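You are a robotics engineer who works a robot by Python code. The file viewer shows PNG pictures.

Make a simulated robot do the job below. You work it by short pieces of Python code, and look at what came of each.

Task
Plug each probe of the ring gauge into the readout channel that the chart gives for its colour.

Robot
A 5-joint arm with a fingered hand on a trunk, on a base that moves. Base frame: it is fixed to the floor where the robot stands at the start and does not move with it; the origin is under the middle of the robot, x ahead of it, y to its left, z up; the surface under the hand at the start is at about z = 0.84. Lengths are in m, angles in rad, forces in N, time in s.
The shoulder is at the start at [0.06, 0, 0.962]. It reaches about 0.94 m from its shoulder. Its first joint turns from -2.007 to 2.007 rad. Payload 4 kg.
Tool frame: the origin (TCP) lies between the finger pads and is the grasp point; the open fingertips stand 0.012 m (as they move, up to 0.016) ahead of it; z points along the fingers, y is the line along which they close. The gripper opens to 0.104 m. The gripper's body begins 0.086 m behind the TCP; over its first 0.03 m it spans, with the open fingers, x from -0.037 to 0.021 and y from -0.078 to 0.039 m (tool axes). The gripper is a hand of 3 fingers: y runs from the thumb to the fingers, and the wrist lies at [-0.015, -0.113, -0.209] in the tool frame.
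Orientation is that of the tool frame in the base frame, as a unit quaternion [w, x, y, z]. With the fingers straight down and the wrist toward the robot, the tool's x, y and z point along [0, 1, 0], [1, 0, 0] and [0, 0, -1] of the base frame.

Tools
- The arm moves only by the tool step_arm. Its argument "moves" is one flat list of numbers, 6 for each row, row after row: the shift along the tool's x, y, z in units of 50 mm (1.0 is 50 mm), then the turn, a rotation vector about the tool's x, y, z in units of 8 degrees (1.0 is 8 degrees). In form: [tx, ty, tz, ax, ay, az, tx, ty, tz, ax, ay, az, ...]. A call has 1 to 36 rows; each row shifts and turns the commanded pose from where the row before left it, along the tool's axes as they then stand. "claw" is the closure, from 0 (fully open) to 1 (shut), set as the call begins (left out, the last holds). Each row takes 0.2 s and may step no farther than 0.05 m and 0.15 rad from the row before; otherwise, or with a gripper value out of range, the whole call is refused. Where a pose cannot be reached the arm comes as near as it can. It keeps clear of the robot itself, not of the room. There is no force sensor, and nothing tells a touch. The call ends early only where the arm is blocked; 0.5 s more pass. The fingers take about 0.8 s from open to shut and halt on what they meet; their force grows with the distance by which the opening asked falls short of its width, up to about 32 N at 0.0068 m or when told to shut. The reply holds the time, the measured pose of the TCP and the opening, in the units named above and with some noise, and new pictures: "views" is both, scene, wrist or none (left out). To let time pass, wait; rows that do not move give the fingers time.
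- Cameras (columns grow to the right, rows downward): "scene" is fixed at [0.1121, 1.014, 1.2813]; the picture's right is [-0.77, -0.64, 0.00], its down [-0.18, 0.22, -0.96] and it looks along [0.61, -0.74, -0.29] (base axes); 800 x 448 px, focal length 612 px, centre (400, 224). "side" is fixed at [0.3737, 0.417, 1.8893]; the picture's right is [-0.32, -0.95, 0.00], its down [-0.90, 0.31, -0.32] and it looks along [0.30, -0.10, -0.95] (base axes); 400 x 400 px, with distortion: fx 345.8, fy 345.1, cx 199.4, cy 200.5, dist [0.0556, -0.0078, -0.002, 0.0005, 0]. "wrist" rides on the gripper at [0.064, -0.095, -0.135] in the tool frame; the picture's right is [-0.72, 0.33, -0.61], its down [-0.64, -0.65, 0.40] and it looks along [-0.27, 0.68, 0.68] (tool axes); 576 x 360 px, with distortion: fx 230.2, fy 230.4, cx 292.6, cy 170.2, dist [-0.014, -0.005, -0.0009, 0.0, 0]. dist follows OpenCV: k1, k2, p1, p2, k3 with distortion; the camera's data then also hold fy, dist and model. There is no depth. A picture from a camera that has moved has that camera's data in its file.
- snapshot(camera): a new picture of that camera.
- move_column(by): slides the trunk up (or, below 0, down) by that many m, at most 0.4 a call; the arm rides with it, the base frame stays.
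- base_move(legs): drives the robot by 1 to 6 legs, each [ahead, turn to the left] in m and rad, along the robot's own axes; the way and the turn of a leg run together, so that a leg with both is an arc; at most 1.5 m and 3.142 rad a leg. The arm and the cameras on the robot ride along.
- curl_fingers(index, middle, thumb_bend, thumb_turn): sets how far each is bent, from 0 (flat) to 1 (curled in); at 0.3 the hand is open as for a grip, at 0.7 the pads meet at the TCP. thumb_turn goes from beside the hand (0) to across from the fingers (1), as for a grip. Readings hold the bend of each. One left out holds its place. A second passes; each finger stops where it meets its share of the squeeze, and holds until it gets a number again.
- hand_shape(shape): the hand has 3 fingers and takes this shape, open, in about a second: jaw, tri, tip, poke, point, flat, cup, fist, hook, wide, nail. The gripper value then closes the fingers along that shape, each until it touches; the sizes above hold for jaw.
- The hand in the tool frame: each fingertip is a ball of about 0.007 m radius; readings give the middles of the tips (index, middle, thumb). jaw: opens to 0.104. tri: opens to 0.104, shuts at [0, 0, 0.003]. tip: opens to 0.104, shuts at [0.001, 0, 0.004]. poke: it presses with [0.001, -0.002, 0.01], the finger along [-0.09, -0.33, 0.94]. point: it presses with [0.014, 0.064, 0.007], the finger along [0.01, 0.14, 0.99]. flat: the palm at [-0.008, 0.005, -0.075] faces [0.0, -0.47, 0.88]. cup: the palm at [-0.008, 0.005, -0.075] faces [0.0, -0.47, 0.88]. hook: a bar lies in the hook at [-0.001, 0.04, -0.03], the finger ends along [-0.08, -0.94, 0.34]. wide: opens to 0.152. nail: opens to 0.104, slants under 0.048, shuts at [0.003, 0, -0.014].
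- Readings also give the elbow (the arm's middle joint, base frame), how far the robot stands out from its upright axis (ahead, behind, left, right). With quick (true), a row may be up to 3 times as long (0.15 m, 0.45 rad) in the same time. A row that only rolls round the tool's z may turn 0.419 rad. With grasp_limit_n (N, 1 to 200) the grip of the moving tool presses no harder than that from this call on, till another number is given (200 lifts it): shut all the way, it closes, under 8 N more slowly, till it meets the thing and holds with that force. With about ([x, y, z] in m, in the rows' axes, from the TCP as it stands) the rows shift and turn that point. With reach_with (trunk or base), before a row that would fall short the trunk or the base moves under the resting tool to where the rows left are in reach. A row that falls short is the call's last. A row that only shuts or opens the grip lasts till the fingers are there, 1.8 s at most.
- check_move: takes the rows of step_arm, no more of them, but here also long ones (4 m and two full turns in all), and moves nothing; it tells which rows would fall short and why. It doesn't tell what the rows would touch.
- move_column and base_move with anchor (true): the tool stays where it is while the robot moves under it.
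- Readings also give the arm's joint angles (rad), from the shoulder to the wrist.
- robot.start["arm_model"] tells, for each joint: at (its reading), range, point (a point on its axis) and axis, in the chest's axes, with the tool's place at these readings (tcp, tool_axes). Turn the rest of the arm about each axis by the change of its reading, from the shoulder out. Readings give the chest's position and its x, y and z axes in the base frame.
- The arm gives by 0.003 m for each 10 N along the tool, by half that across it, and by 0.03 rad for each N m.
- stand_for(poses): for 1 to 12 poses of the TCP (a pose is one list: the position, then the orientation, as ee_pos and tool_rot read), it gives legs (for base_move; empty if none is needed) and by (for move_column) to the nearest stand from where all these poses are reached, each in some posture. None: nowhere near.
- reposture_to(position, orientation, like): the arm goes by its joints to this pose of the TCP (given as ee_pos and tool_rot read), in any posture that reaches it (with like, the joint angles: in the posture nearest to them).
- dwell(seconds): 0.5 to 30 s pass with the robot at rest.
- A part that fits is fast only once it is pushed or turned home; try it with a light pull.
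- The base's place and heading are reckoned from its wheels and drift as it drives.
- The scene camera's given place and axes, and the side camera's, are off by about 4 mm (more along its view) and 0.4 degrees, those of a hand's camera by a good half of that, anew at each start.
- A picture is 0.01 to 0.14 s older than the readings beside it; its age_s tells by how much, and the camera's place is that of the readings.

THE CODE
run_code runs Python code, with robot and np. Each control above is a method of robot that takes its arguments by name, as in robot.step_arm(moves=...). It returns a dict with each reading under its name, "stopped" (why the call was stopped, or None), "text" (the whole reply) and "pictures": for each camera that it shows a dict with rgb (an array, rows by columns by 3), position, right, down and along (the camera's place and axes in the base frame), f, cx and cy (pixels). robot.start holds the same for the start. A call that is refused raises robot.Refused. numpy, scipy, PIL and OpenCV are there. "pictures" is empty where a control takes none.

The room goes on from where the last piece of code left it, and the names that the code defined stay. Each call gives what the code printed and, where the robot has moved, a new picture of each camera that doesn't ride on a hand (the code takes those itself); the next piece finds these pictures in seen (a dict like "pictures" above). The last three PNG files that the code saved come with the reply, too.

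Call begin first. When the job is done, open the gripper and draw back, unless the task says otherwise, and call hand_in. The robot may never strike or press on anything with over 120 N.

Request:
begin()

```text
The code runs in /workdir/runs/start0.
time_s: 0.0
ee_pos: [0.6837, 0.0172, 1.2036]
tool_rot: [0.0, 0.706, 0.708, 0.001]
gripper_width: 0.1035
shape: jaw
bend: [0.3, 0.3, 0.3, 0.97]
fingertips: [[0.0058, 0.0578, 0.003], [-0.0118, 0.0584, 0.0036], [0.0002, -0.0592, 0.0017]]
joint angles: [-0.003, 0.504, 0.0, 0.67, 0.0, 1.321, 0.003]
elbow: [0.2582, 0.0025, 1.2431]
trunk travel left (down, up): [-0.475, 0.515]
robot x, y, heading: [-0.0016, 0.0011, -0.001]
stands out: [0.759, 0.286, 0.326, 0.326]
chest position: [0.0003, -0.0006, 0.9616]
chest axes: [[1.0, 0.0, 0.0], [0.0, 1.0, -0.0001], [0.0, 0.0001, 1.0]]
at 0 s; pictures: scene, side
```

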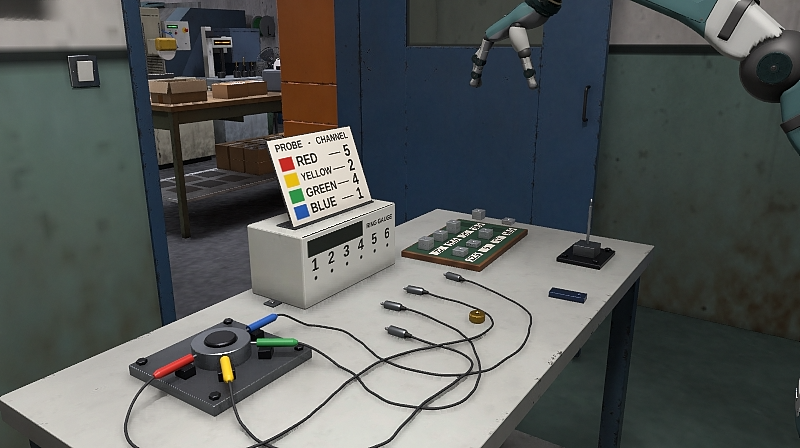

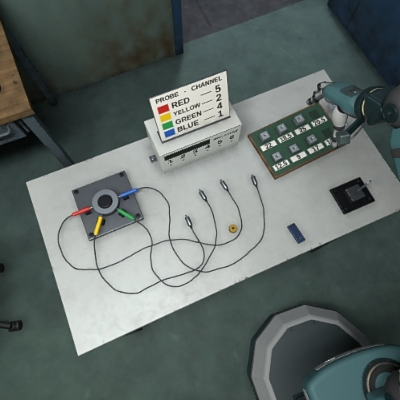

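```python
import cv2, json
from PIL import Image
print({k:v for k,v in robot.start.items() if k not in ('pictures','text')})
for k,p in robot.start['pictures'].items():
    print(k,{a:b for a,b in p.items() if a!='rgb'})
def save(name,img,crop=None,s=1):
    if crop: img=img[crop[1]:crop[3],crop[0]:crop[2]]
    if s!=1: img=cv2.resize(img,None,fx=s,fy=s,interpolation=cv2.INTER_CUBIC)
    Image.fromarray(img).save(name)
P0=robot.start['pictures']
save('a.png',P0['side']['rgb'],(40,100,300,320),5)
save('b.png',P0['scene']['rgb'],(100,180,600,448),3)
w=robot.snapshot(camera='wrist')
print({a:b for a,b in w['pictures']['wrist'].items() if a!='rgb'})
save('c.png',w['pictures']['wrist']['rgb'],None,2)
```

```text
{'stopped': None, 'time_s': 0.0, 'ee_pos': [0.6837, 0.0172, 1.2036], 'tool_rot': [0.0, 0.706, 0.708, 0.001], 'gripper_width': 0.1035, 'shape': 'jaw', 'bend': [0.3, 0.3, 0.3, 0.97], 'fingertips': [[0.0058, 0.0578, 0.003], [-0.0118, 0.0584, 0.0036], [0.0002, -0.0592, 0.0017]], 'joint angles': [-0.003, 0.504, 0.0, 0.67, 0.0, 1.321, 0.003], 'elbow': [0.2582, 0.0025, 1.2431], 'trunk travel left (down, up)': [-0.475, 0.515], 'robot x, y, heading': [-0.0016, 0.0011, -0.001], 'stands out': [0.759, 0.286, 0.326, 0.326], 'chest position': [0.0003, -0.0006, 0.9616], 'chest axes': [[1.0, 0.0, 0.0], [0.0, 1.0, -0.0001], [0.0, 0.0001, 1.0]], 'arm_model': {'at': [-0.00314, 0.5051, 0.0, 0.67021, 0.0, 1.32052, 0.00262], 'range': [[-1.95477, 1.95477], [-0.31416, 2.70526], [0.0, 0.0], [0.03491, 2.56563], [0.0, 0.0], [-2.00713, 2.00713], [-3.00197, 3.00197]], 'point': [[0.06, -0.0001, -0.0999], [0.06, -0.0001, 0.0001], [0.1092, 0.0001, 0.0892], [0.2569, 0.0005, 0.279], [0.3472, 0.0008, 0.3572], [0.5697, 0.0015, 0.4501], [0.6118, 0.0017, 0.3942]], 'axis': [[0.0, 0.0001, -1.0], [-0.0032,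 1.0, 0.0001], [0.0, 0.0, 0.0], [-0.0032, 1.0, 0.0001], [0.0, 0.0, 0.0], [-0.0032, 1.0, 0.0001], [0.6019, 0.002, -0.7986]], 'slides': [False, False, False, False, False, False, False], 'tcp': [0.6832, 0.0171, 0.2409], 'tool_axes': [[-0.0011, 1.0, 0.0017], [1.0, 0.0011, 0.0001], [0.0001, 0.0017, -1.0]]}}
scene {'position': array([0.1121, 1.014 , 1.2813]), 'right': array([-0.7701, -0.638 ,  0.    ]), 'down': array([-0.1842,  0.2224, -0.9574]), 'along': array([ 0.6108, -0.7373, -0.2888]), 'f': 611.5, 'cx': 400.0, 'cy': 224.0, 'age_s': 0.045}
wrist {'position': array([0.5891, 0.0787, 1.339 ]), 'right': array([ 0.3291, -0.7187,  0.6124]), 'down': array([-0.6502, -0.6428, -0.405 ]), 'along': array([ 0.6848, -0.265 , -0.6789]), 'f': 230.2, 'cx': 292.6, 'cy': 170.2, 'fy': 230.4, 'dist': array([-0.014 , -0.005 , -0.0009,  0.    ,  0.    ]), 'model': 'radial', 'age_s': 0.025}
side {'position': array([0.3737, 0.417 , 1.8893]), 'right': array([-0.3245, -0.9459,  0.    ]), 'down': array([-0.8964,  0.3076, -0.319 ]), 'along': array([ 0.3018, -0.1035, -0.9477]), 'f': 345.8, 'cx': 199.4, 'cy': 200.5, 'fy': 345.1, 'dist': array([ 0.0556, -0.0078, -0.002 ,  0.0005,  0.    ]), 'model': 'radial', 'age_s': 0.031}
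{'position': array([0.5891, 0.0787, 1.339 ]), 'right': array([ 0.3291, -0.7187,  0.6124]), 'down': array([-0.6502, -0.6428, -0.405 ]), 'along': array([ 0.6848, -0.265 , -0.6789]), 'f': 230.2, 'cx': 292.6, 'cy': 170.2, 'fy': 230.4, 'dist': array([-0.014 , -0.005 , -0.0009,  0.    ,  0.    ]), 'model': 'radial', 'age_s': 0.025}
at 0 s; pictures: a.png, b.png, c.png
```

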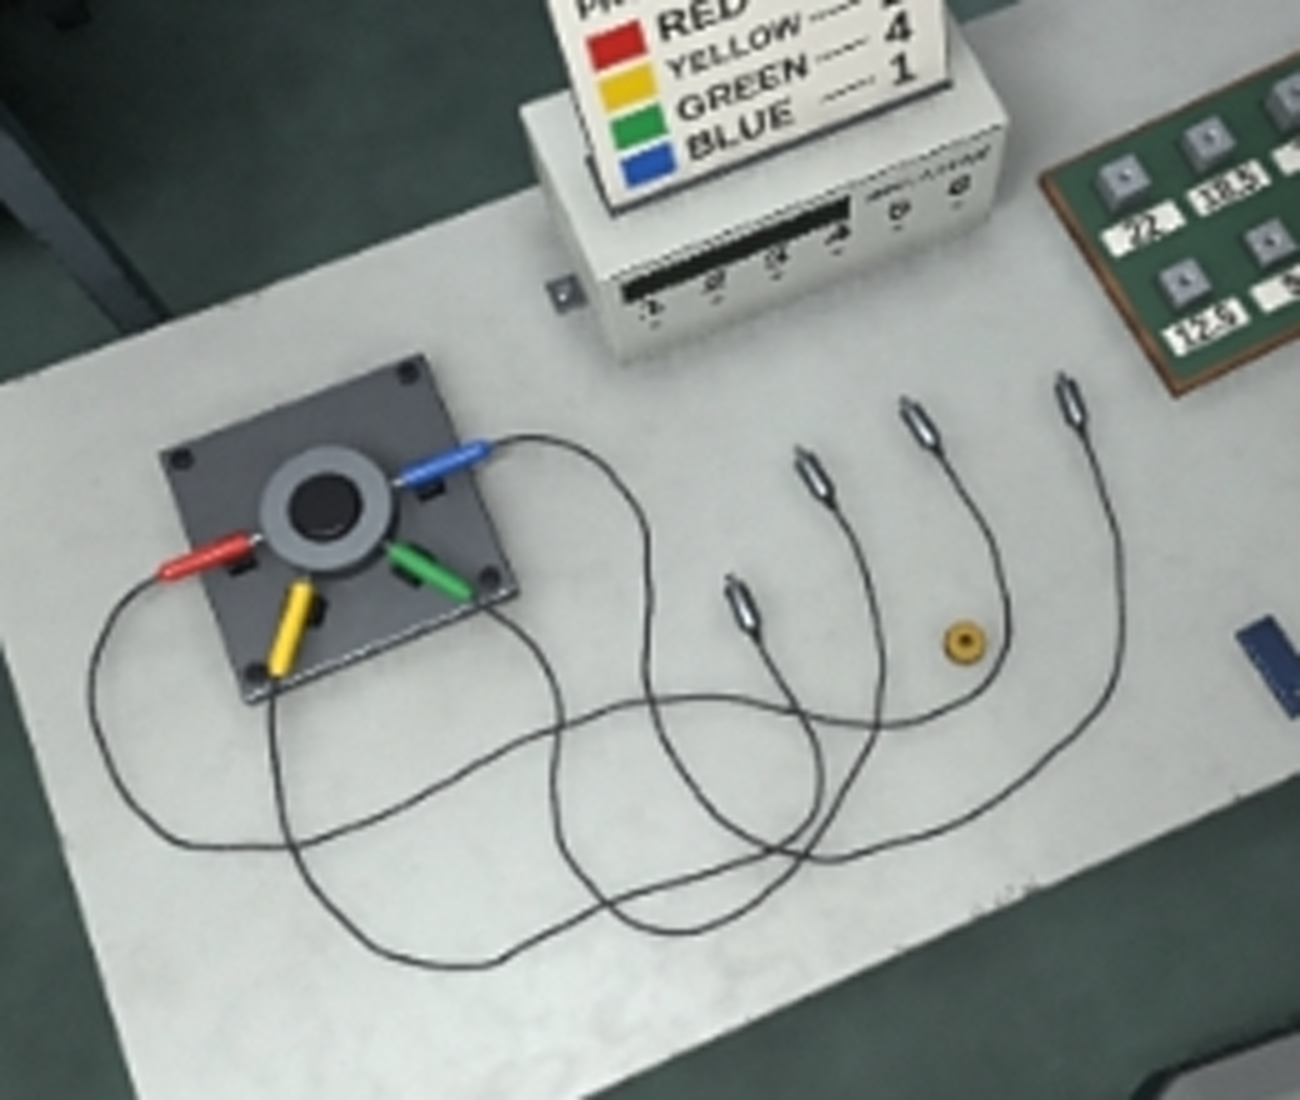

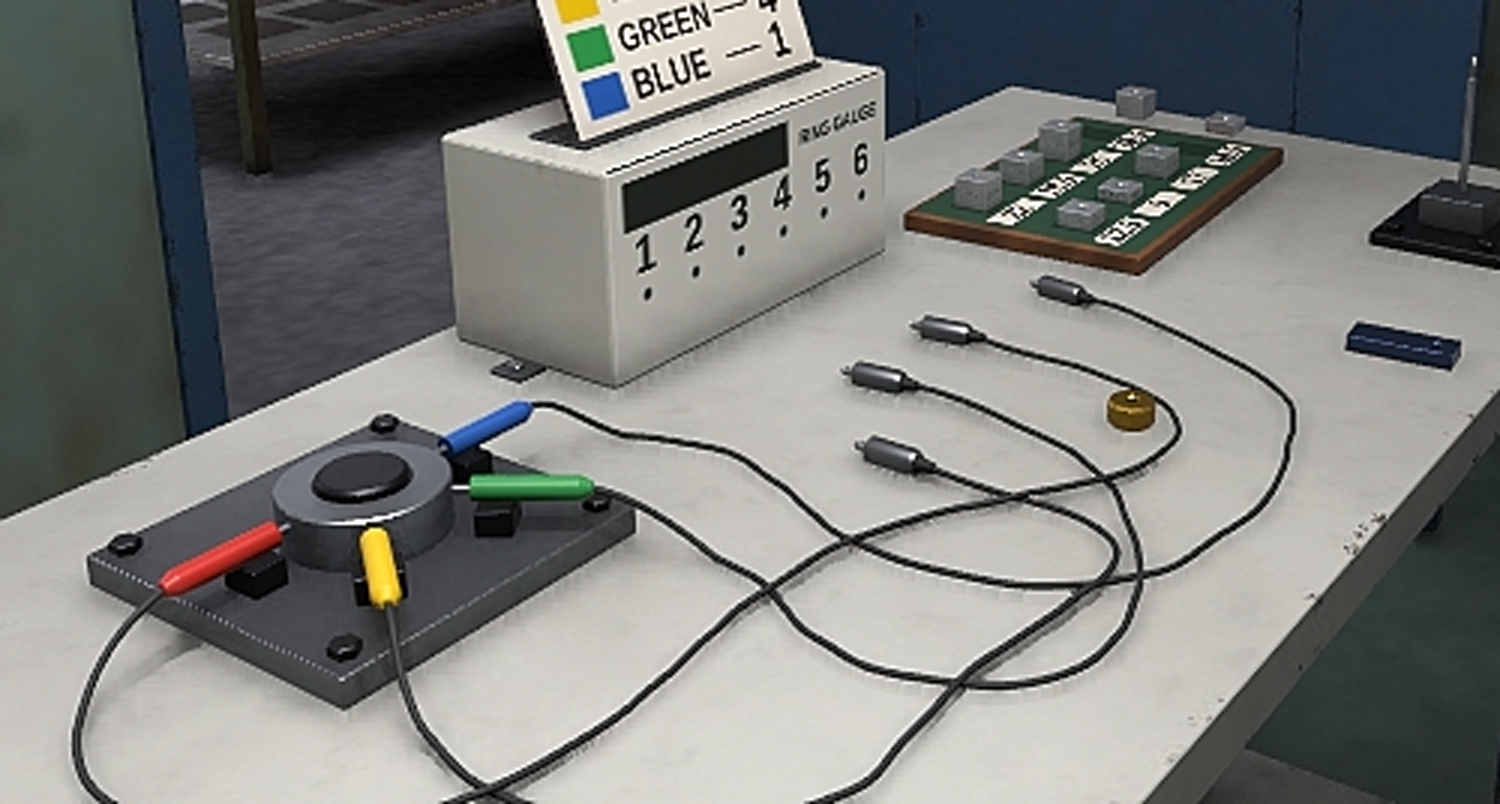

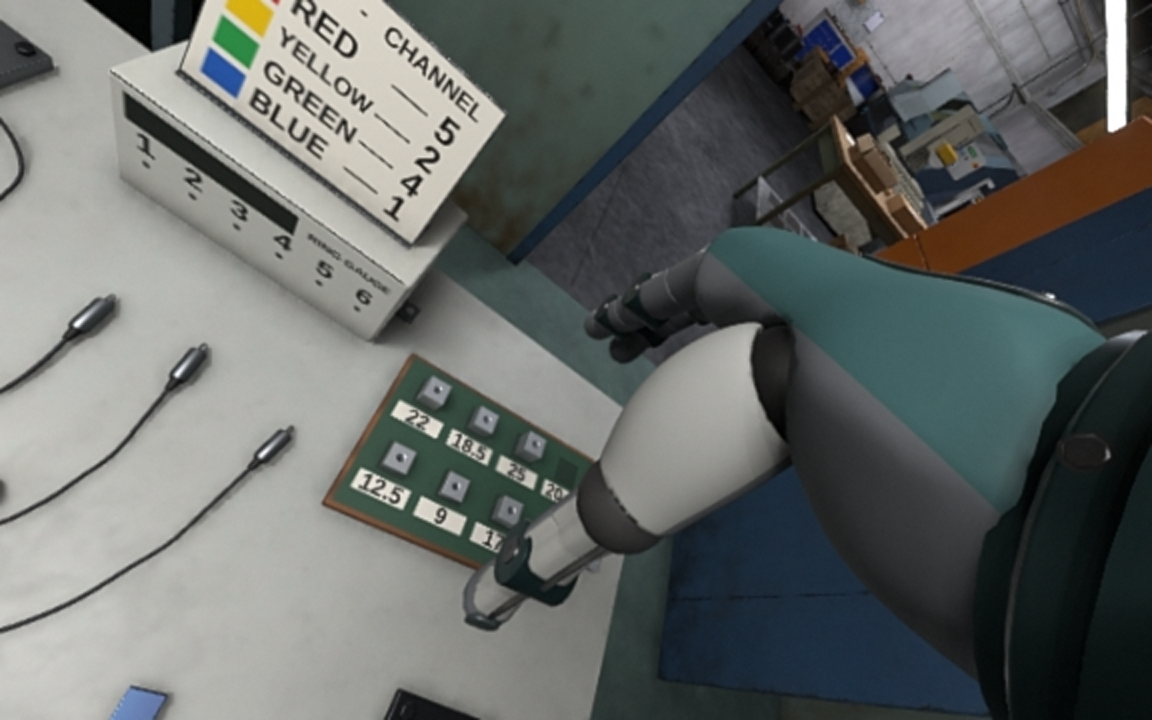

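```python
from scipy.spatial.transform import Rotation as Rot
from scipy.optimize import least_squares
np.set_printoptions(precision=4,suppress=True,linewidth=150)
def camK(p):
    K=np.array([[p['f'],0,p['cx']],[0,p.get('fy',p['f']),p['cy']],[0,0,1.]])
    d=np.array(p.get('dist',np.zeros(5)),float)
    R=np.array([p['right'],p['down'],p['along']],float)
    u,_,vt=np.linalg.svd(R); R=u@vt
    return K,d,R,np.array(p['position'],float)
def ray(p,uv):
    K,d,R,c=camK(p)
    n=cv2.undistortPoints(np.array([[uv]],float),K,d)[0,0]
    v=R.T@np.array([n[0],n[1],1]); return c,v/np.linalg.norm(v)
def proj(p,X):
    K,d,R,c=camK(p)
    X=np.atleast_2d(np.array(X,float))
    Y=(X-c)@R.T
    uv,_=cv2.projectPoints(Y,np.zeros(3),np.zeros(3),K,d)
    return uv[:,0].squeeze()
def onz(p,uv,z):
    c,v=ray(p,uv); return c+v*(z-c[2])/v[2]
def tri(obs):
    A=np.zeros((3,3));b=np.zeros(3)
    for p,uv in obs:
        c,v=ray(p,uv);M=np.eye(3)-np.outer(v,v);A+=M;b+=M@c
    X=np.linalg.solve(A,b)
    return X,[np.round(proj(p,X)-np.array(uv),1) for p,uv in obs]
W0=w['pictures']['wrist']
def sa(x,y): return (40+(x+.5)/5-.5,100+(y+.5)/5-.5)
def sb(x,y): return (100+(x+.5)/3-.5,180+(y+.5)/3-.5)
def sc(x,y): return ((x+.5)/2-.5,(y+.5)/2-.5)
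S=P0['side'];C=P0['scene']
hs=[(655,324),(717,299),(777,274),(837,251),(897,227),(956,204)]
hc=[(647,294),(696,272),(741,251),(784,231),(824,213),(862,195)]
hw=[(147,164),(193,196),(236,227),(278,255),(318,283),(357,309)]
for i in range(6):
    print(i+1,tri([(S,sa(*hs[i])),(C,sb(*hc[i])),(W0,sc(*hw[i]))]))
print('A',tri([(S,sa(742,605)),(C,sb(892,455))]))
print('B',tri([(S,sa(815,476)),(C,sb(878,377)),(W0,sc(92,315))]))
print('C',tri([(S,sa(920,425)),(C,sb(945,330)),(W0,sc(188,366))]))
print('D',tri([(S,sa(1071,402)),(C,sb(1061,290)),(W0,sc(273,446))]))
print('brass',tri([(S,sa(965,641)),(C,sb(1131,405))]))
print('box bl',tri([(S,sa(622,362)),(C,sb(616,386)),(W0,sc(120,178))]))
print('box br',tri([(S,sa(990,222)),(C,sb(884,252)),(W0,sc(373,341))]))
print('box tl',tri([(S,sa(603,277)),(C,sb(607,176)),(W0,sc(110,71))]))
print('box tr',tri([(S,sa(1008,122)),(C,sb(884,70)),(W0,sc(410,287))]))
print('chart tr',tri([(S,(223,73)),(C,(351,126)),(W0,sc(506,113))]))
for uv in [(27,182),(78,355),(325,69),(399,222)]: print(onz(S,uv,0.84))
```

```text
1 (array([0.8387, 0.356 , 0.8907]), [array([-0.7, -0.9]), array([2.6, 1.4]), array([-0.4, -1. ])])
2 (array([0.8423, 0.3137, 0.8907]), [array([-0.7, -0.8]), array([2.6, 1.3]), array([-0.2, -1. ])])
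3 (array([0.8458, 0.272 , 0.8907]), [array([-0.6, -0.6]), array([2.7, 1.4]), array([ 0.2, -1.5])])
4 (array([0.8491, 0.2304, 0.8913]), [array([-0.7, -0.8]), array([2.7, 1.3]), array([-0.1, -1.3])])
5 (array([0.8529, 0.1882, 0.8907]), [array([-0.7, -0.8]), array([2.9, 1.4]), array([ 0.1, -1.5])])
6 (array([0.8568, 0.146 , 0.8907]), [array([-0.6, -1. ]), array([3. , 1.5]), array([-0.3, -1.6])])
A (array([0.6557, 0.3603, 0.8522]), [array([-0.8, -0.6]), array([2. , 0.4])])
B (array([0.7235, 0.2881, 0.849 ]), [array([-0.5, -1. ]), array([3.1, 1.4]), array([-0.4, -1.6])])
C (array([0.7343, 0.212 , 0.8494]), [array([-0.3, -1. ]), array([3.5, 1.6]), array([-0.3, -2.3])])
D (array([0.7181, 0.1143, 0.8498]), [array([-0.4, -1.2]), array([3.4, 1.2]), array([-0.6, -1.9])])
brass (array([0.5892, 0.2383, 0.8559]), [array([-0.9, -0.8]), array([2.4, 0.4])])
box bl (array([0.8384, 0.3825, 0.8436]), [array([-0.6, -0. ]), array([2.6, 1.2]), array([ 1.1, -1.5])])
box br (array([0.8632, 0.1159, 0.8413]), [array([-0.9, -1.7]), array([3. , 1.1]), array([-1. , -0.3])])
box tl (array([0.8387, 0.3821, 0.9688]), [array([-1. , -0.1]), array([2.4, 0.8]), array([ 1.2, -0.8])])
box tr (array([0.8617, 0.1178, 0.9692]), [array([-0.6, -1.4]), array([2.9, 1.5]), array([-0.8, -1.4])])
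chart tr (array([0.9463, 0.1517, 1.1168]), [array([ 0.8, -2.8]), array([1.7, 1.6]), array([-3.4, -1.6])])
[0.9469 0.807  0.84  ]
[0.3911 0.7638 0.84  ]
[ 1.0344 -0.2882  0.84  ]
[ 0.4413 -0.2564  0.84  ]
at 0 s; pictures: none, as the robot has not moved
```

```python
def q2R(q): return Rot.from_quat([q[1],q[2],q[3],q[0]]).as_matrix()
def R2q(R):
    q=Rot.from_matrix(R).as_quat(); return [float(q[3]),float(q[0]),float(q[1]),float(q[2])]
def toolR(yaw,th,be):
    # plug axis azimuth yaw; tool y to the left of it, -x forward; th forward lean of fingers; be roll (finger side lower)
    p=np.array([np.cos(yaw),np.sin(yaw),0]);l=np.array([-np.sin(yaw),np.cos(yaw),0]);up=np.array([0,0,1.])
    y=l*np.cos(be)-up*np.sin(be); d=-up*np.cos(be)-l*np.sin(be)
    z=d*np.cos(th)+p*np.sin(th); x=np.cross(y,z)
    return np.array([x,y,z]).T
D=np.radians
for nm,X,yaw in [('A',[.656,.360,.85],3),('B',[.7235,.288,.85],12),('C',[.734,.212,.85],12),('D',[.718,.114,.85],0)]:
    for th,be in [(0,0),(20,0),(30,0),(40,0),(30,10),(45,0),(45,10)]:
        try:
            r=robot.stand_for(poses=[list(X)+R2q(toolR(D(yaw),D(th),D(be)))])
            print(nm,th,be,r['text'][:200].replace('\n',' '))
        except Exception as e: print(nm,th,be,e)
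ims=[]
for sh in ['tip','tri','nail','jaw']:
    r=robot.hand_shape(shape=sh); print(sh,r['fingertips'],r['bend'],r['gripper_width'])
    r=robot.step_arm(moves=[0]*6,claw=0.85,views='both'); print(sh,r['fingertips'],r['bend'],r['gripper_width'])
    ims.append(np.hstack([cv2.resize(r['pictures']['scene']['rgb'][0:120,440:600],None,fx=3,fy=3,interpolation=cv2.INTER_CUBIC),r['pictures']['wrist']['rgb']]))
save('a.png',np.vstack(ims))
```

```text
A 0 0 legs: None by: None
A 20 0 legs: None by: None
A 30 0 legs: None by: None
A 40 0 legs: [[0.0, -0.983], [0.2704, 0.0], [0.0, 1.244]] by: 0.0
A 30 10 legs: None by: None
A 45 0 legs: [[0.0, -0.785], [0.2121, 0.0], [0.0, 0.785]] by: 0.0
A 45 10 legs: [[0.0, -0.785], [0.1061, 0.0], [0.0, 0.262]] by: 0.0
B 0 0 legs: None by: None
B 20 0 legs: None by: None
B 30 0 legs: None by: None
B 40 0 legs: None by: None
B 30 10 legs: None by: None
B 45 0 legs: None by: None
B 45 10 legs: None by: None
C 0 0 legs: None by: None
C 20 0 legs: None by: None
C 30 0 legs: None by: None
C 40 0 legs: None by: None
C 30 10 legs: None by: None
C 45 0 legs: None by: None
C 45 10 legs: None by: None
D 0 0 legs: None by: None
D 20 0 legs: None by: None
D 30 0 legs: None by: None
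D 40 0 legs: None by: None
D 30 10 legs: None by: None
D 45 0 legs: None by: None
D 45 10 legs: [[0.0, -1.107], [0.3354, 0.0], [0.0, 1.107]] by: 0.0
tip [[0.0013, 0.0583, 0.0034], [-0.0087, -0.0029, -0.0431], [0.0002, -0.0592, 0.0017]] [0.31, 0.9, 0.3, 0.97] 0.1029
tip [[0.0009, 0.0135, 0.0043], [-0.0084, -0.0036, -0.0466], [-0.0001, -0.014, 0.0026]] [0.65, 0.93, 0.64, 1.0] 0.0156
tri [[0.006, 0.057, 0.0028], [-0.0082, 0.0543, 0.0036], [0.0001, -0.0573, 0.0017]] [0.31, 0.34, 0.33, 0.97] 0.0961
tri [[0.009, 0.014, 0.0038], [-0.0092, 0.014, 0.0037], [-0.0008, -0.0144, 0.0023]] [0.65, 0.65, 0.64, 1.0] 0.0147
nail [[0.0009, 0.0581, 0.0021], [-0.0099, -0.0029, -0.0439], [0.0003, -0.0584, 0.0022]] [0.31, 0.91, 0.31, 0.98] 0.0969
nail [[0.0027, 0.013, -0.0151], [-0.0095, -0.004, -0.0469], [0.0024, -0.0139, -0.016]] [0.74, 0.93, 0.5, 1.0] 0.0151
jaw [[0.0053, 0.0586, 0.0029], [-0.0112, 0.0535, 0.0047], [0.0012, -0.0576, 0.0015]] [0.3, 0.35, 0.32, 0.97] 0.0978
jaw [[0.006, 0.0147, 0.0037], [-0.0107, 0.0152, 0.0042], [-0.0006, -0.0161, 0.0031]] [0.64, 0.64, 0.64, 1.0] 0.0138
at 12 s; pictures: scene, side, a.png
```

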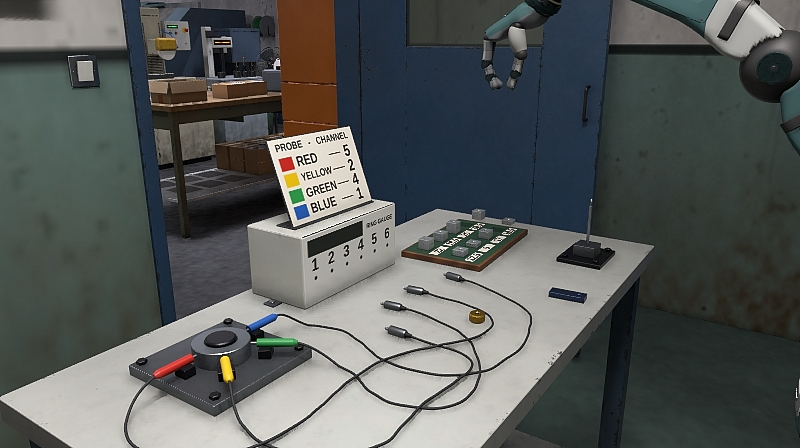

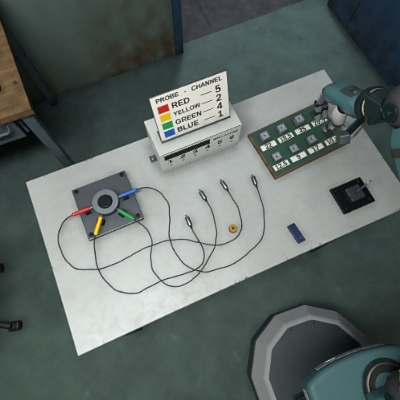

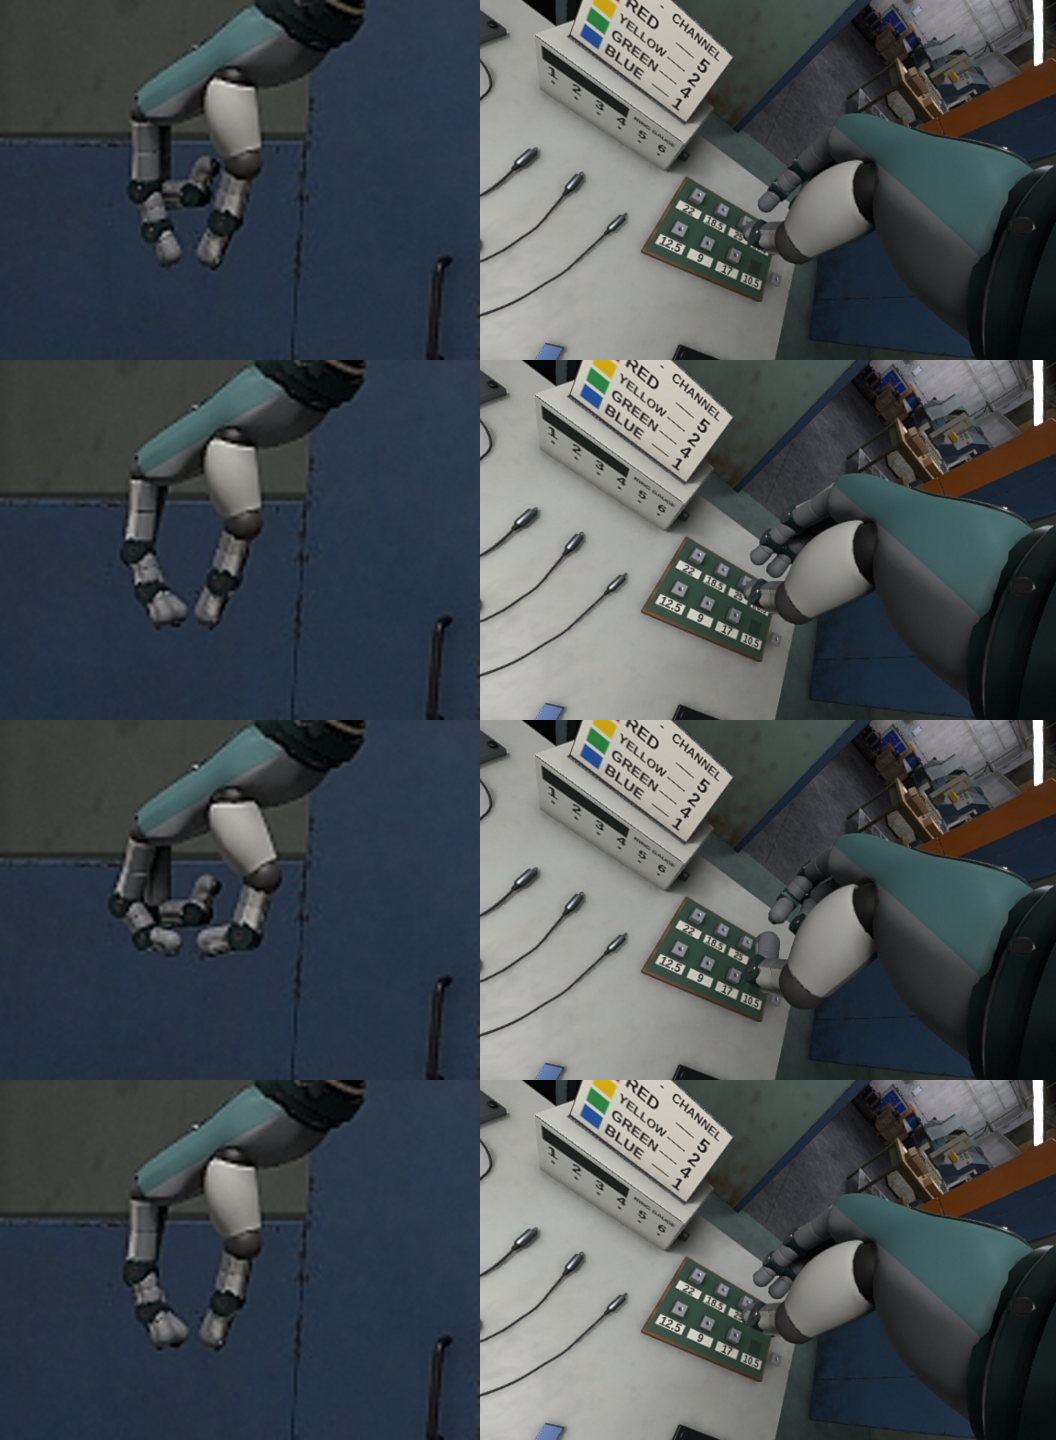

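```python
AM=robot.start['arm_model']
JI=[0,1,3,5,6]
AT=np.array(AM['at']);PT=np.array(AM['point']);AX=np.array(AM['axis']);RG=np.array(AM['range'])
T0=np.eye(4);T0[:3,3]=AM['tcp'];_R=np.array(AM['tool_axes']).T;u_,_,vt_=np.linalg.svd(_R);T0[:3,:3]=u_@vt_
def fk_chest(q5):
    T=np.eye(4)
    for k,j in enumerate(JI):
        R=Rot.from_rotvec(AX[j]/np.linalg.norm(AX[j])*(q5[k]-AT[j])).as_matrix()
        M=np.eye(4);M[:3,:3]=R;M[:3,3]=PT[j]-R@PT[j];T=T@M
    return T@T0
def chestT(r):
    T=np.eye(4);T[:3,:3]=np.array(r['chest axes']).T;T[:3,3]=r['chest position'];return T
def q5of(r): return np.array(r['joint angles'])[JI]
def poseT(r):
    T=np.eye(4);T[:3,:3]=q2R(r['tool_rot']);T[:3,3]=r['ee_pos'];return T
print(chestT(r)@fk_chest(q5of(r)));print(poseT(r))
AROLL=T0[:3,:3].T@AX[6];WR=T0[:3,:3].T@(PT[5]-T0[:3,3]);print(AROLL,WR)
for z in [0.1,0.2,0.3]:
    print(z,[onz(S,uv,z)[:2] for uv in [(250,368),(253,343),(272,314),(300,305),(330,310),(365,333),(268,398)]])
save('a.png',S['rgb'],(200,200,400,400),5)
save('b.png',C['rgb'],(450,200,800,448),3)
print(r['text'])
```

```text
[[-0.0007  1.      0.0009  0.6831]
 [ 1.      0.0007  0.0018  0.0164]
 [ 0.0018  0.0009 -1.      1.2032]
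 [ 0.      0.      0.      1.    ]]
[[-0.0028  1.      0.0014  0.6837]
 [ 1.      0.0028  0.0014  0.0172]
 [ 0.0014  0.0014 -1.      1.2036]
 [ 0.      0.      0.      1.    ]]
[-0.      0.6018  0.7987] [-0.0151 -0.1135 -0.2092]
0.1 [array([0.0883, 0.2667]), array([0.1824, 0.2134]), array([0.2736, 0.0767]), array([ 0.2686, -0.0696]), array([ 0.2016, -0.1974]), array([ 0.0563, -0.3066]), array([-0.0495,  0.2352])]
0.2 [array([0.1042, 0.2751]), array([0.1931, 0.2247]), array([0.2792, 0.0957]), array([ 0.2745, -0.0424]), array([ 0.2112, -0.1631]), array([ 0.0741, -0.2662]), array([-0.0259,  0.2454])]
0.3 [array([0.1202, 0.2835]), array([0.2038, 0.2361]), array([0.2848, 0.1147]), array([ 0.2804, -0.0152]), array([ 0.2208, -0.1287]), array([ 0.0918, -0.2257]), array([-0.0022,  0.2555])]
time_s: 12.1
ee_pos: [0.6837, 0.0172, 1.2036]
tool_rot: [0.0, 0.706, 0.708, 0.001]
gripper_width: 0.0138
shape: jaw
bend: [0.64, 0.64, 0.64, 1.0]
fingertips: [[0.006, 0.0147, 0.0037], [-0.0107, 0.0152, 0.0042], [-0.0006, -0.0161, 0.0031]]
joint angles: [-0.003, 0.504, 0.0, 0.67, 0.0, 1.321, 0.003]
elbow: [0.2582, 0.0025, 1.2431]
joints allow a turn about the tool's z of: [0.0, 0.0]
trunk travel left (down, up): [-0.475, 0.515]
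robot x, y, heading: [-0.0016, 0.0011, -0.001]
stands out: [0.737, 0.286, 0.326, 0.326]
chest position: [0.0003, -0.0006, 0.9616]
chest axes: [[1.0, 0.0, 0.0], [0.0, 1.0, -0.0001], [0.0, 0.0001, 1.0]]
at 12 s; pictures: a.png, b.png
```

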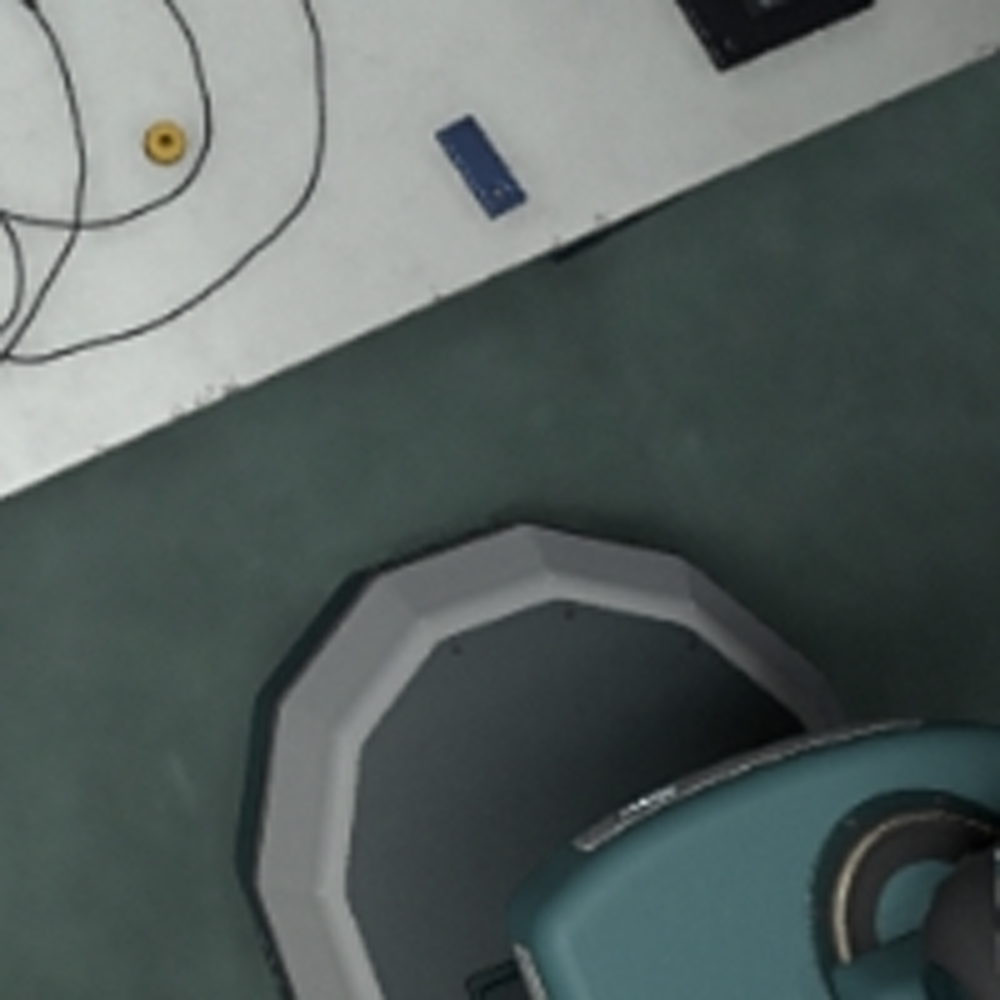

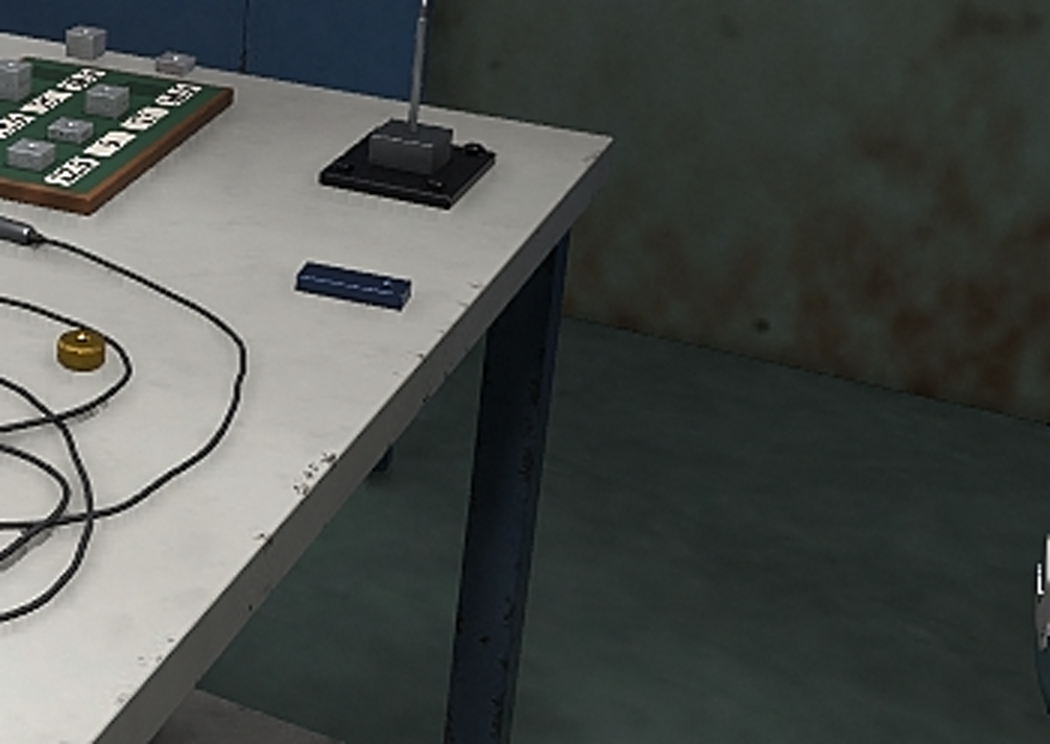

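```python
LO=RG[JI,0]+0.02;HI=RG[JI,1]-0.02
ST={'r':r}
def upd(r):
    ST['r']=r
    if r.get('stopped'): print('STOPPED',r['stopped'])
    return r
def FK(q,r=None): return chestT(r or ST['r'])@fk_chest(q)
def phi_of(q): return q[1]+q[2]+q[3]
def ik_pr(pos,phi,roll,q0=None,r=None):
    q0=q5of(ST['r']) if q0 is None else q0
    def f(q): return np.r_[(FK(q,r)[:3,3]-pos)*10,phi_of(q)-phi,q[4]-roll]
    s=least_squares(f,np.clip(q0,LO+1e-6,HI-1e-6),bounds=(LO,HI),xtol=1e-10,ftol=1e-10)
    return s.x,np.abs(s.fun).max()
def rows_from(Ts):
    rows=[]
    for a,b in zip(Ts[:-1],Ts[1:]):
        d=np.linalg.inv(a)@b
        rows+=list(d[:3,3]/0.05)+list(Rot.from_matrix(d[:3,:3]).as_rotvec()/D(8))
    return [float(x) for x in rows]
def path_to(q1,q0=None,step=0.03,astep=0.1):
    q0=q5of(ST['r']) if q0 is None else q0
    A=FK(q0);B=FK(q1)
    ang=np.linalg.norm(Rot.from_matrix(A[:3,:3].T@B[:3,:3]).as_rotvec())
    ang=max(ang,abs(q1[4]-q0[4]))
    n=int(max(1,np.ceil(np.linalg.norm(A[:3,3]-B[:3,3])/step),np.ceil(ang/astep)))
    Ts=[A];q=q0
    for i in range(1,n+1):
        s=i/n
        q,e=ik_pr(A[:3,3]*(1-s)+B[:3,3]*s,phi_of(q0)*(1-s)+phi_of(q1)*s,q0[4]*(1-s)+q1[4]*s,q)
        assert e<2e-3,('unreachable on path',i,n,e,q)
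        Ts.append(FK(q))
    return Ts
def goq(q1,step=0.03,astep=0.1,**kw):
    Ts=path_to(q1,None,step,astep);rows=rows_from(Ts)
    for i in range(0,len(rows),216):
        r=upd(robot.step_arm(moves=rows[i:i+216],**kw))
        if r.get('stopped'): break
    return r
def gopr(pos,phi,roll,**kw):
    q,e=ik_pr(np.array(pos,float),phi,roll); assert e<1e-3,(e,q)
    r=goq(q,**kw); 
    print('at',r['ee_pos'],'err mm',np.round((np.array(r['ee_pos'])-pos)*1e3,1),'dq',np.round(q5of(r)-q,3))
    return r
LOG=[]
def snap(cam='wrist',n=1):
    ps=[]
    for i in range(n):
        r=robot.snapshot(camera=cam); ps.append(r['pictures'][cam])
    p=dict(ps[-1]); 
    if n>1:
        p['f32']=np.mean([x['rgb'].astype(np.float32) for x in ps],0); p['rgb']=np.round(p['f32']).astype(np.uint8)
        for k in ['position','right','down','along']: p[k]=np.mean([x[k] for x in ps],0)
    p['r']={k:v for k,v in r.items() if k not in('pictures',)}
    LOG.append((cam,p)); return p
q=q5of(r);print(q,phi_of(q))
print(robot.snapshot(camera='side').keys())
r=gopr([0.70,0.12,1.02],phi_of(q),0.0)
p1=snap(n=3);save('a.png',p1['rgb'],None,2.5)
print(r['text'])
```

```text
[-0.003  0.504  0.67   1.321  0.003] 2.495
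dict_keys(['stopped', 'text', 'taken', 'pictures'])
at [0.7004, 0.1193, 1.0187] err mm [ 0.4 -0.7 -1.3] dq [ 0.001  0.004 -0.002  0.003 -0.002]
time_s: 14.2
ee_pos: [0.7004, 0.1193, 1.0187]
tool_rot: [0.0, 0.647, 0.763, -0.002]
gripper_width: 0.0139
shape: jaw
bend: [0.64, 0.64, 0.65, 1.0]
fingertips: [[0.0056, 0.0151, 0.0041], [-0.0107, 0.0152, 0.0042], [-0.0006, -0.0161, 0.0031]]
joint angles: [-0.162, 0.454, 0.0, 1.285, 0.0, 0.761, -0.002]
elbow: [0.2418, 0.0315, 1.2499]
joints allow a turn about the tool's z of: [0.0, 0.0]
trunk travel left (down, up): [-0.475, 0.515]
robot x, y, heading: [-0.0016, 0.0011, -0.001]
stands out: [0.756, 0.286, 0.326, 0.326]
chest position: [0.0004, -0.0006, 0.9617]
chest axes: [[1.0, 0.0, -0.0001], [0.0, 1.0, -0.0002], [0.0001, 0.0002, 1.0]]
at 14 s; pictures: scene, side, a.png
```

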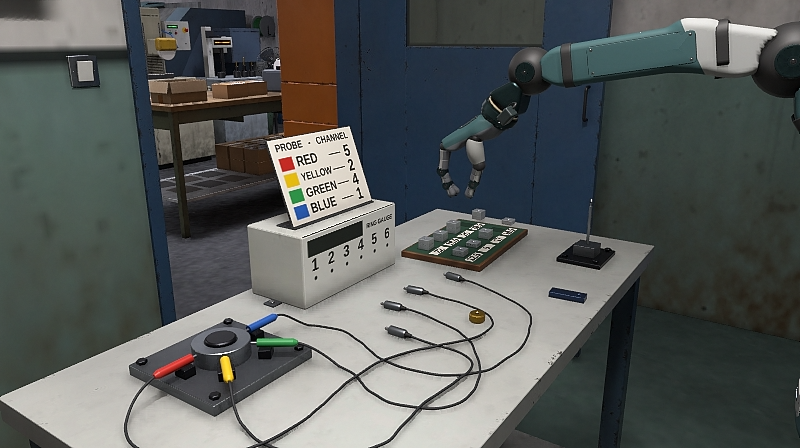

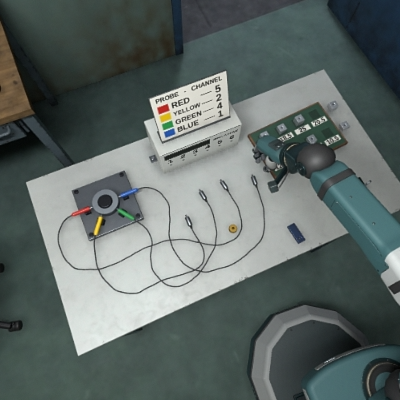

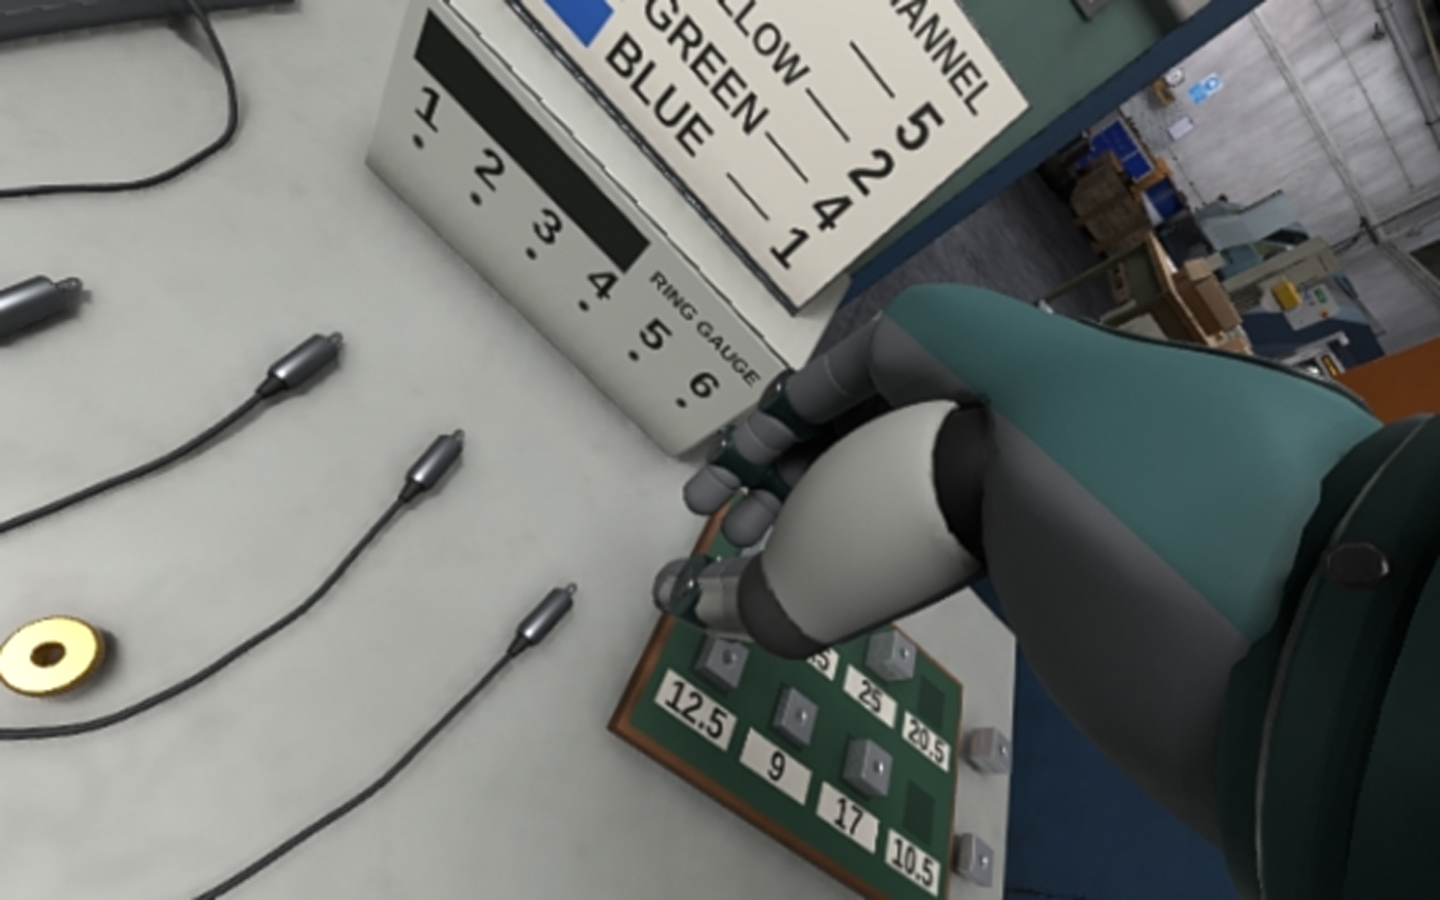

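```python
r=gopr([0.56,0.27,0.95],3.0,0.0)
p2=snap(n=3);save('a.png',p2['rgb'],None,2.5)
r=gopr([0.56,0.42,0.98],3.0,0.0)
p3=snap(n=3);save('b.png',p3['rgb'],None,2.5)
r=gopr([0.74,0.20,0.92],2.5,0.0)
p4=snap(n=3);save('c.png',p4['rgb'],None,2.5)
```

```text
at [0.5609, 0.2686, 0.9513] err mm [ 0.9 -1.4  1.3] dq [ 0.002 -0.002  0.001 -0.005 -0.005]
Traceback (most recent call last):
  File "code6", line 4, in <module>
    r=gopr([0.56,0.42,0.98],3.0,0.0)
  File "code5", line 41, in gopr
    q,e=ik_pr(np.array(pos,float),phi,roll); assert e<1e-3,(e,q)
                                                    ^^^^^^
AssertionError: (np.float64(0.0192926112614904), array([-0.6767,  1.0856,  0.2147,  1.6804,  0.0013]))
at 16 s; pictures: scene, side, a.png
```

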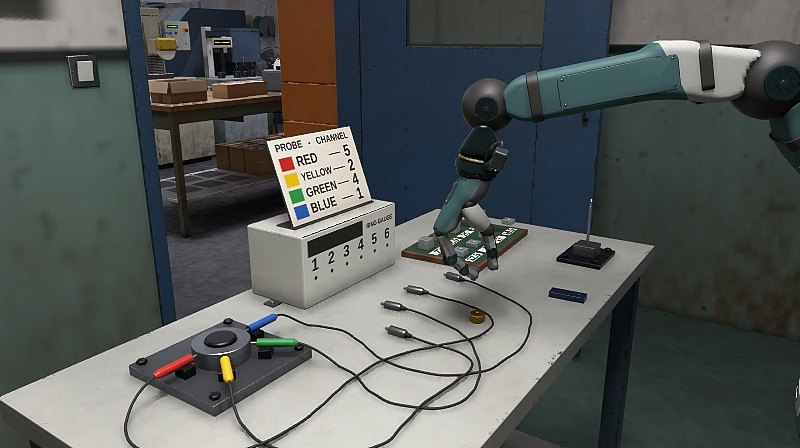

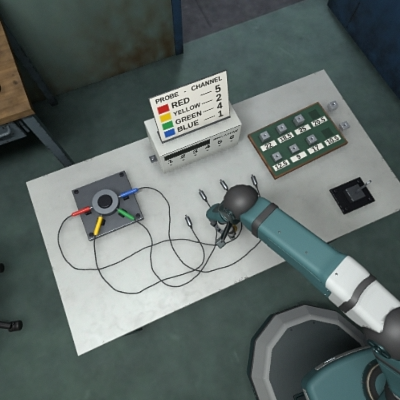

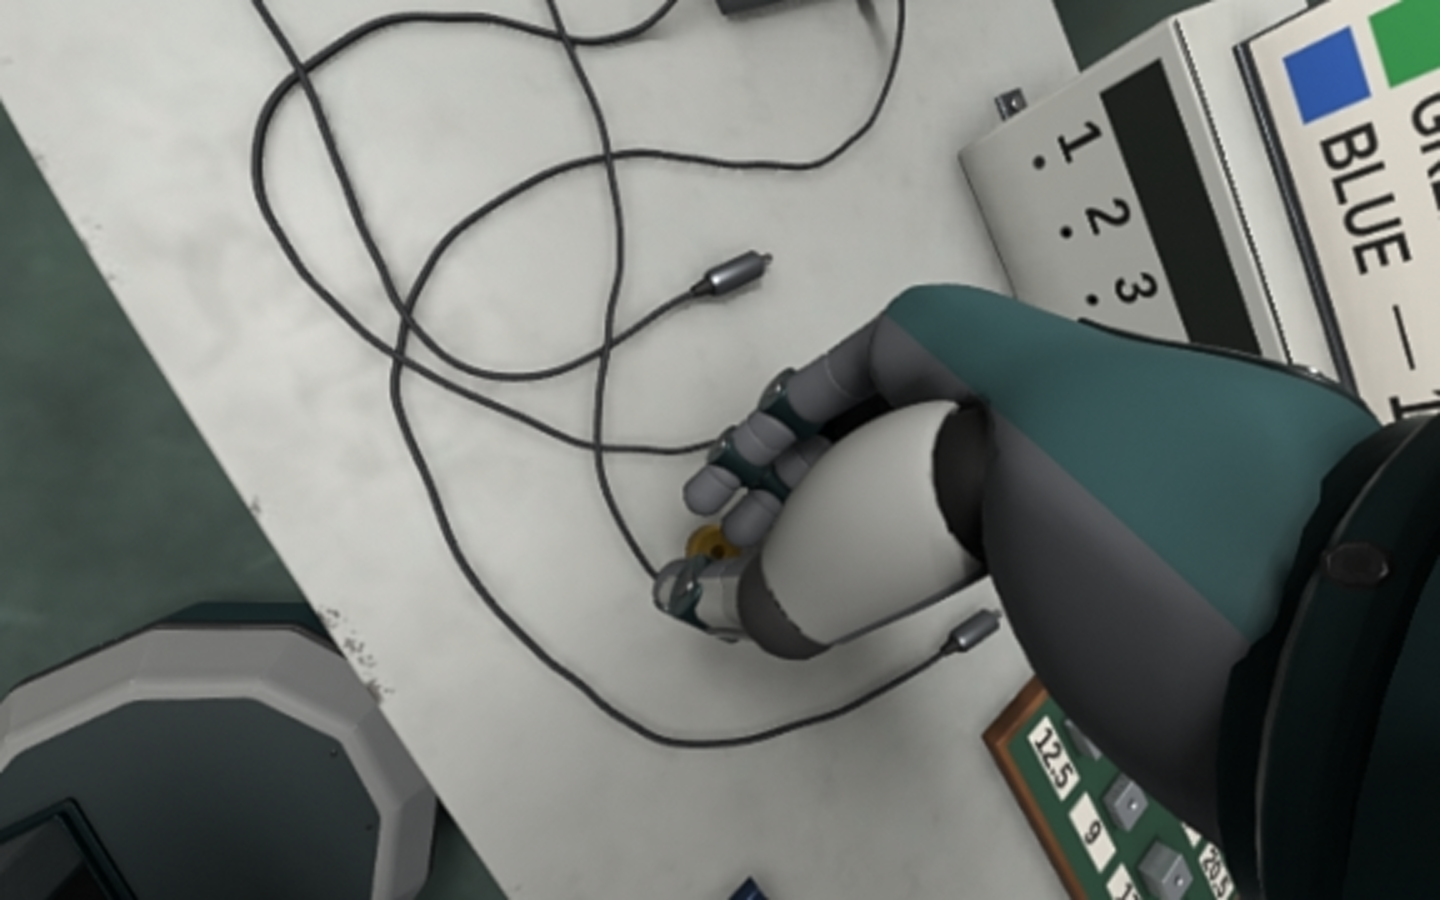

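```python
r=gopr([0.765,0.19,0.91],2.3,0.0)
p3=snap(n=4);save('a.png',p3['rgb'],None,2.5)
r=gopr([0.80,0.10,0.92],2.15,0.0)
p4=snap(n=4);save('b.png',p4['rgb'],None,2.5)
r=gopr([0.78,0.29,0.92],2.15,0.0)
p5=snap(n=4);save('c.png',p5['rgb'],None,2.5)
```

```text
at [0.7636, 0.1902, 0.9087] err mm [-1.4  0.2 -1.3] dq [ 0.001 -0.002  0.004  0.002  0.002]
at [0.801, 0.1036, 0.923] err mm [1.  3.6 3. ] dq [-0.004 -0.    -0.004 -0.001  0.003]
at [0.7771, 0.2872, 0.9178] err mm [-2.9 -2.8 -2.2] dq [ 0.003 -0.005  0.011 -0.004 -0.003]
at 21 s; pictures: scene, side, a.png, b.png, c.png
```

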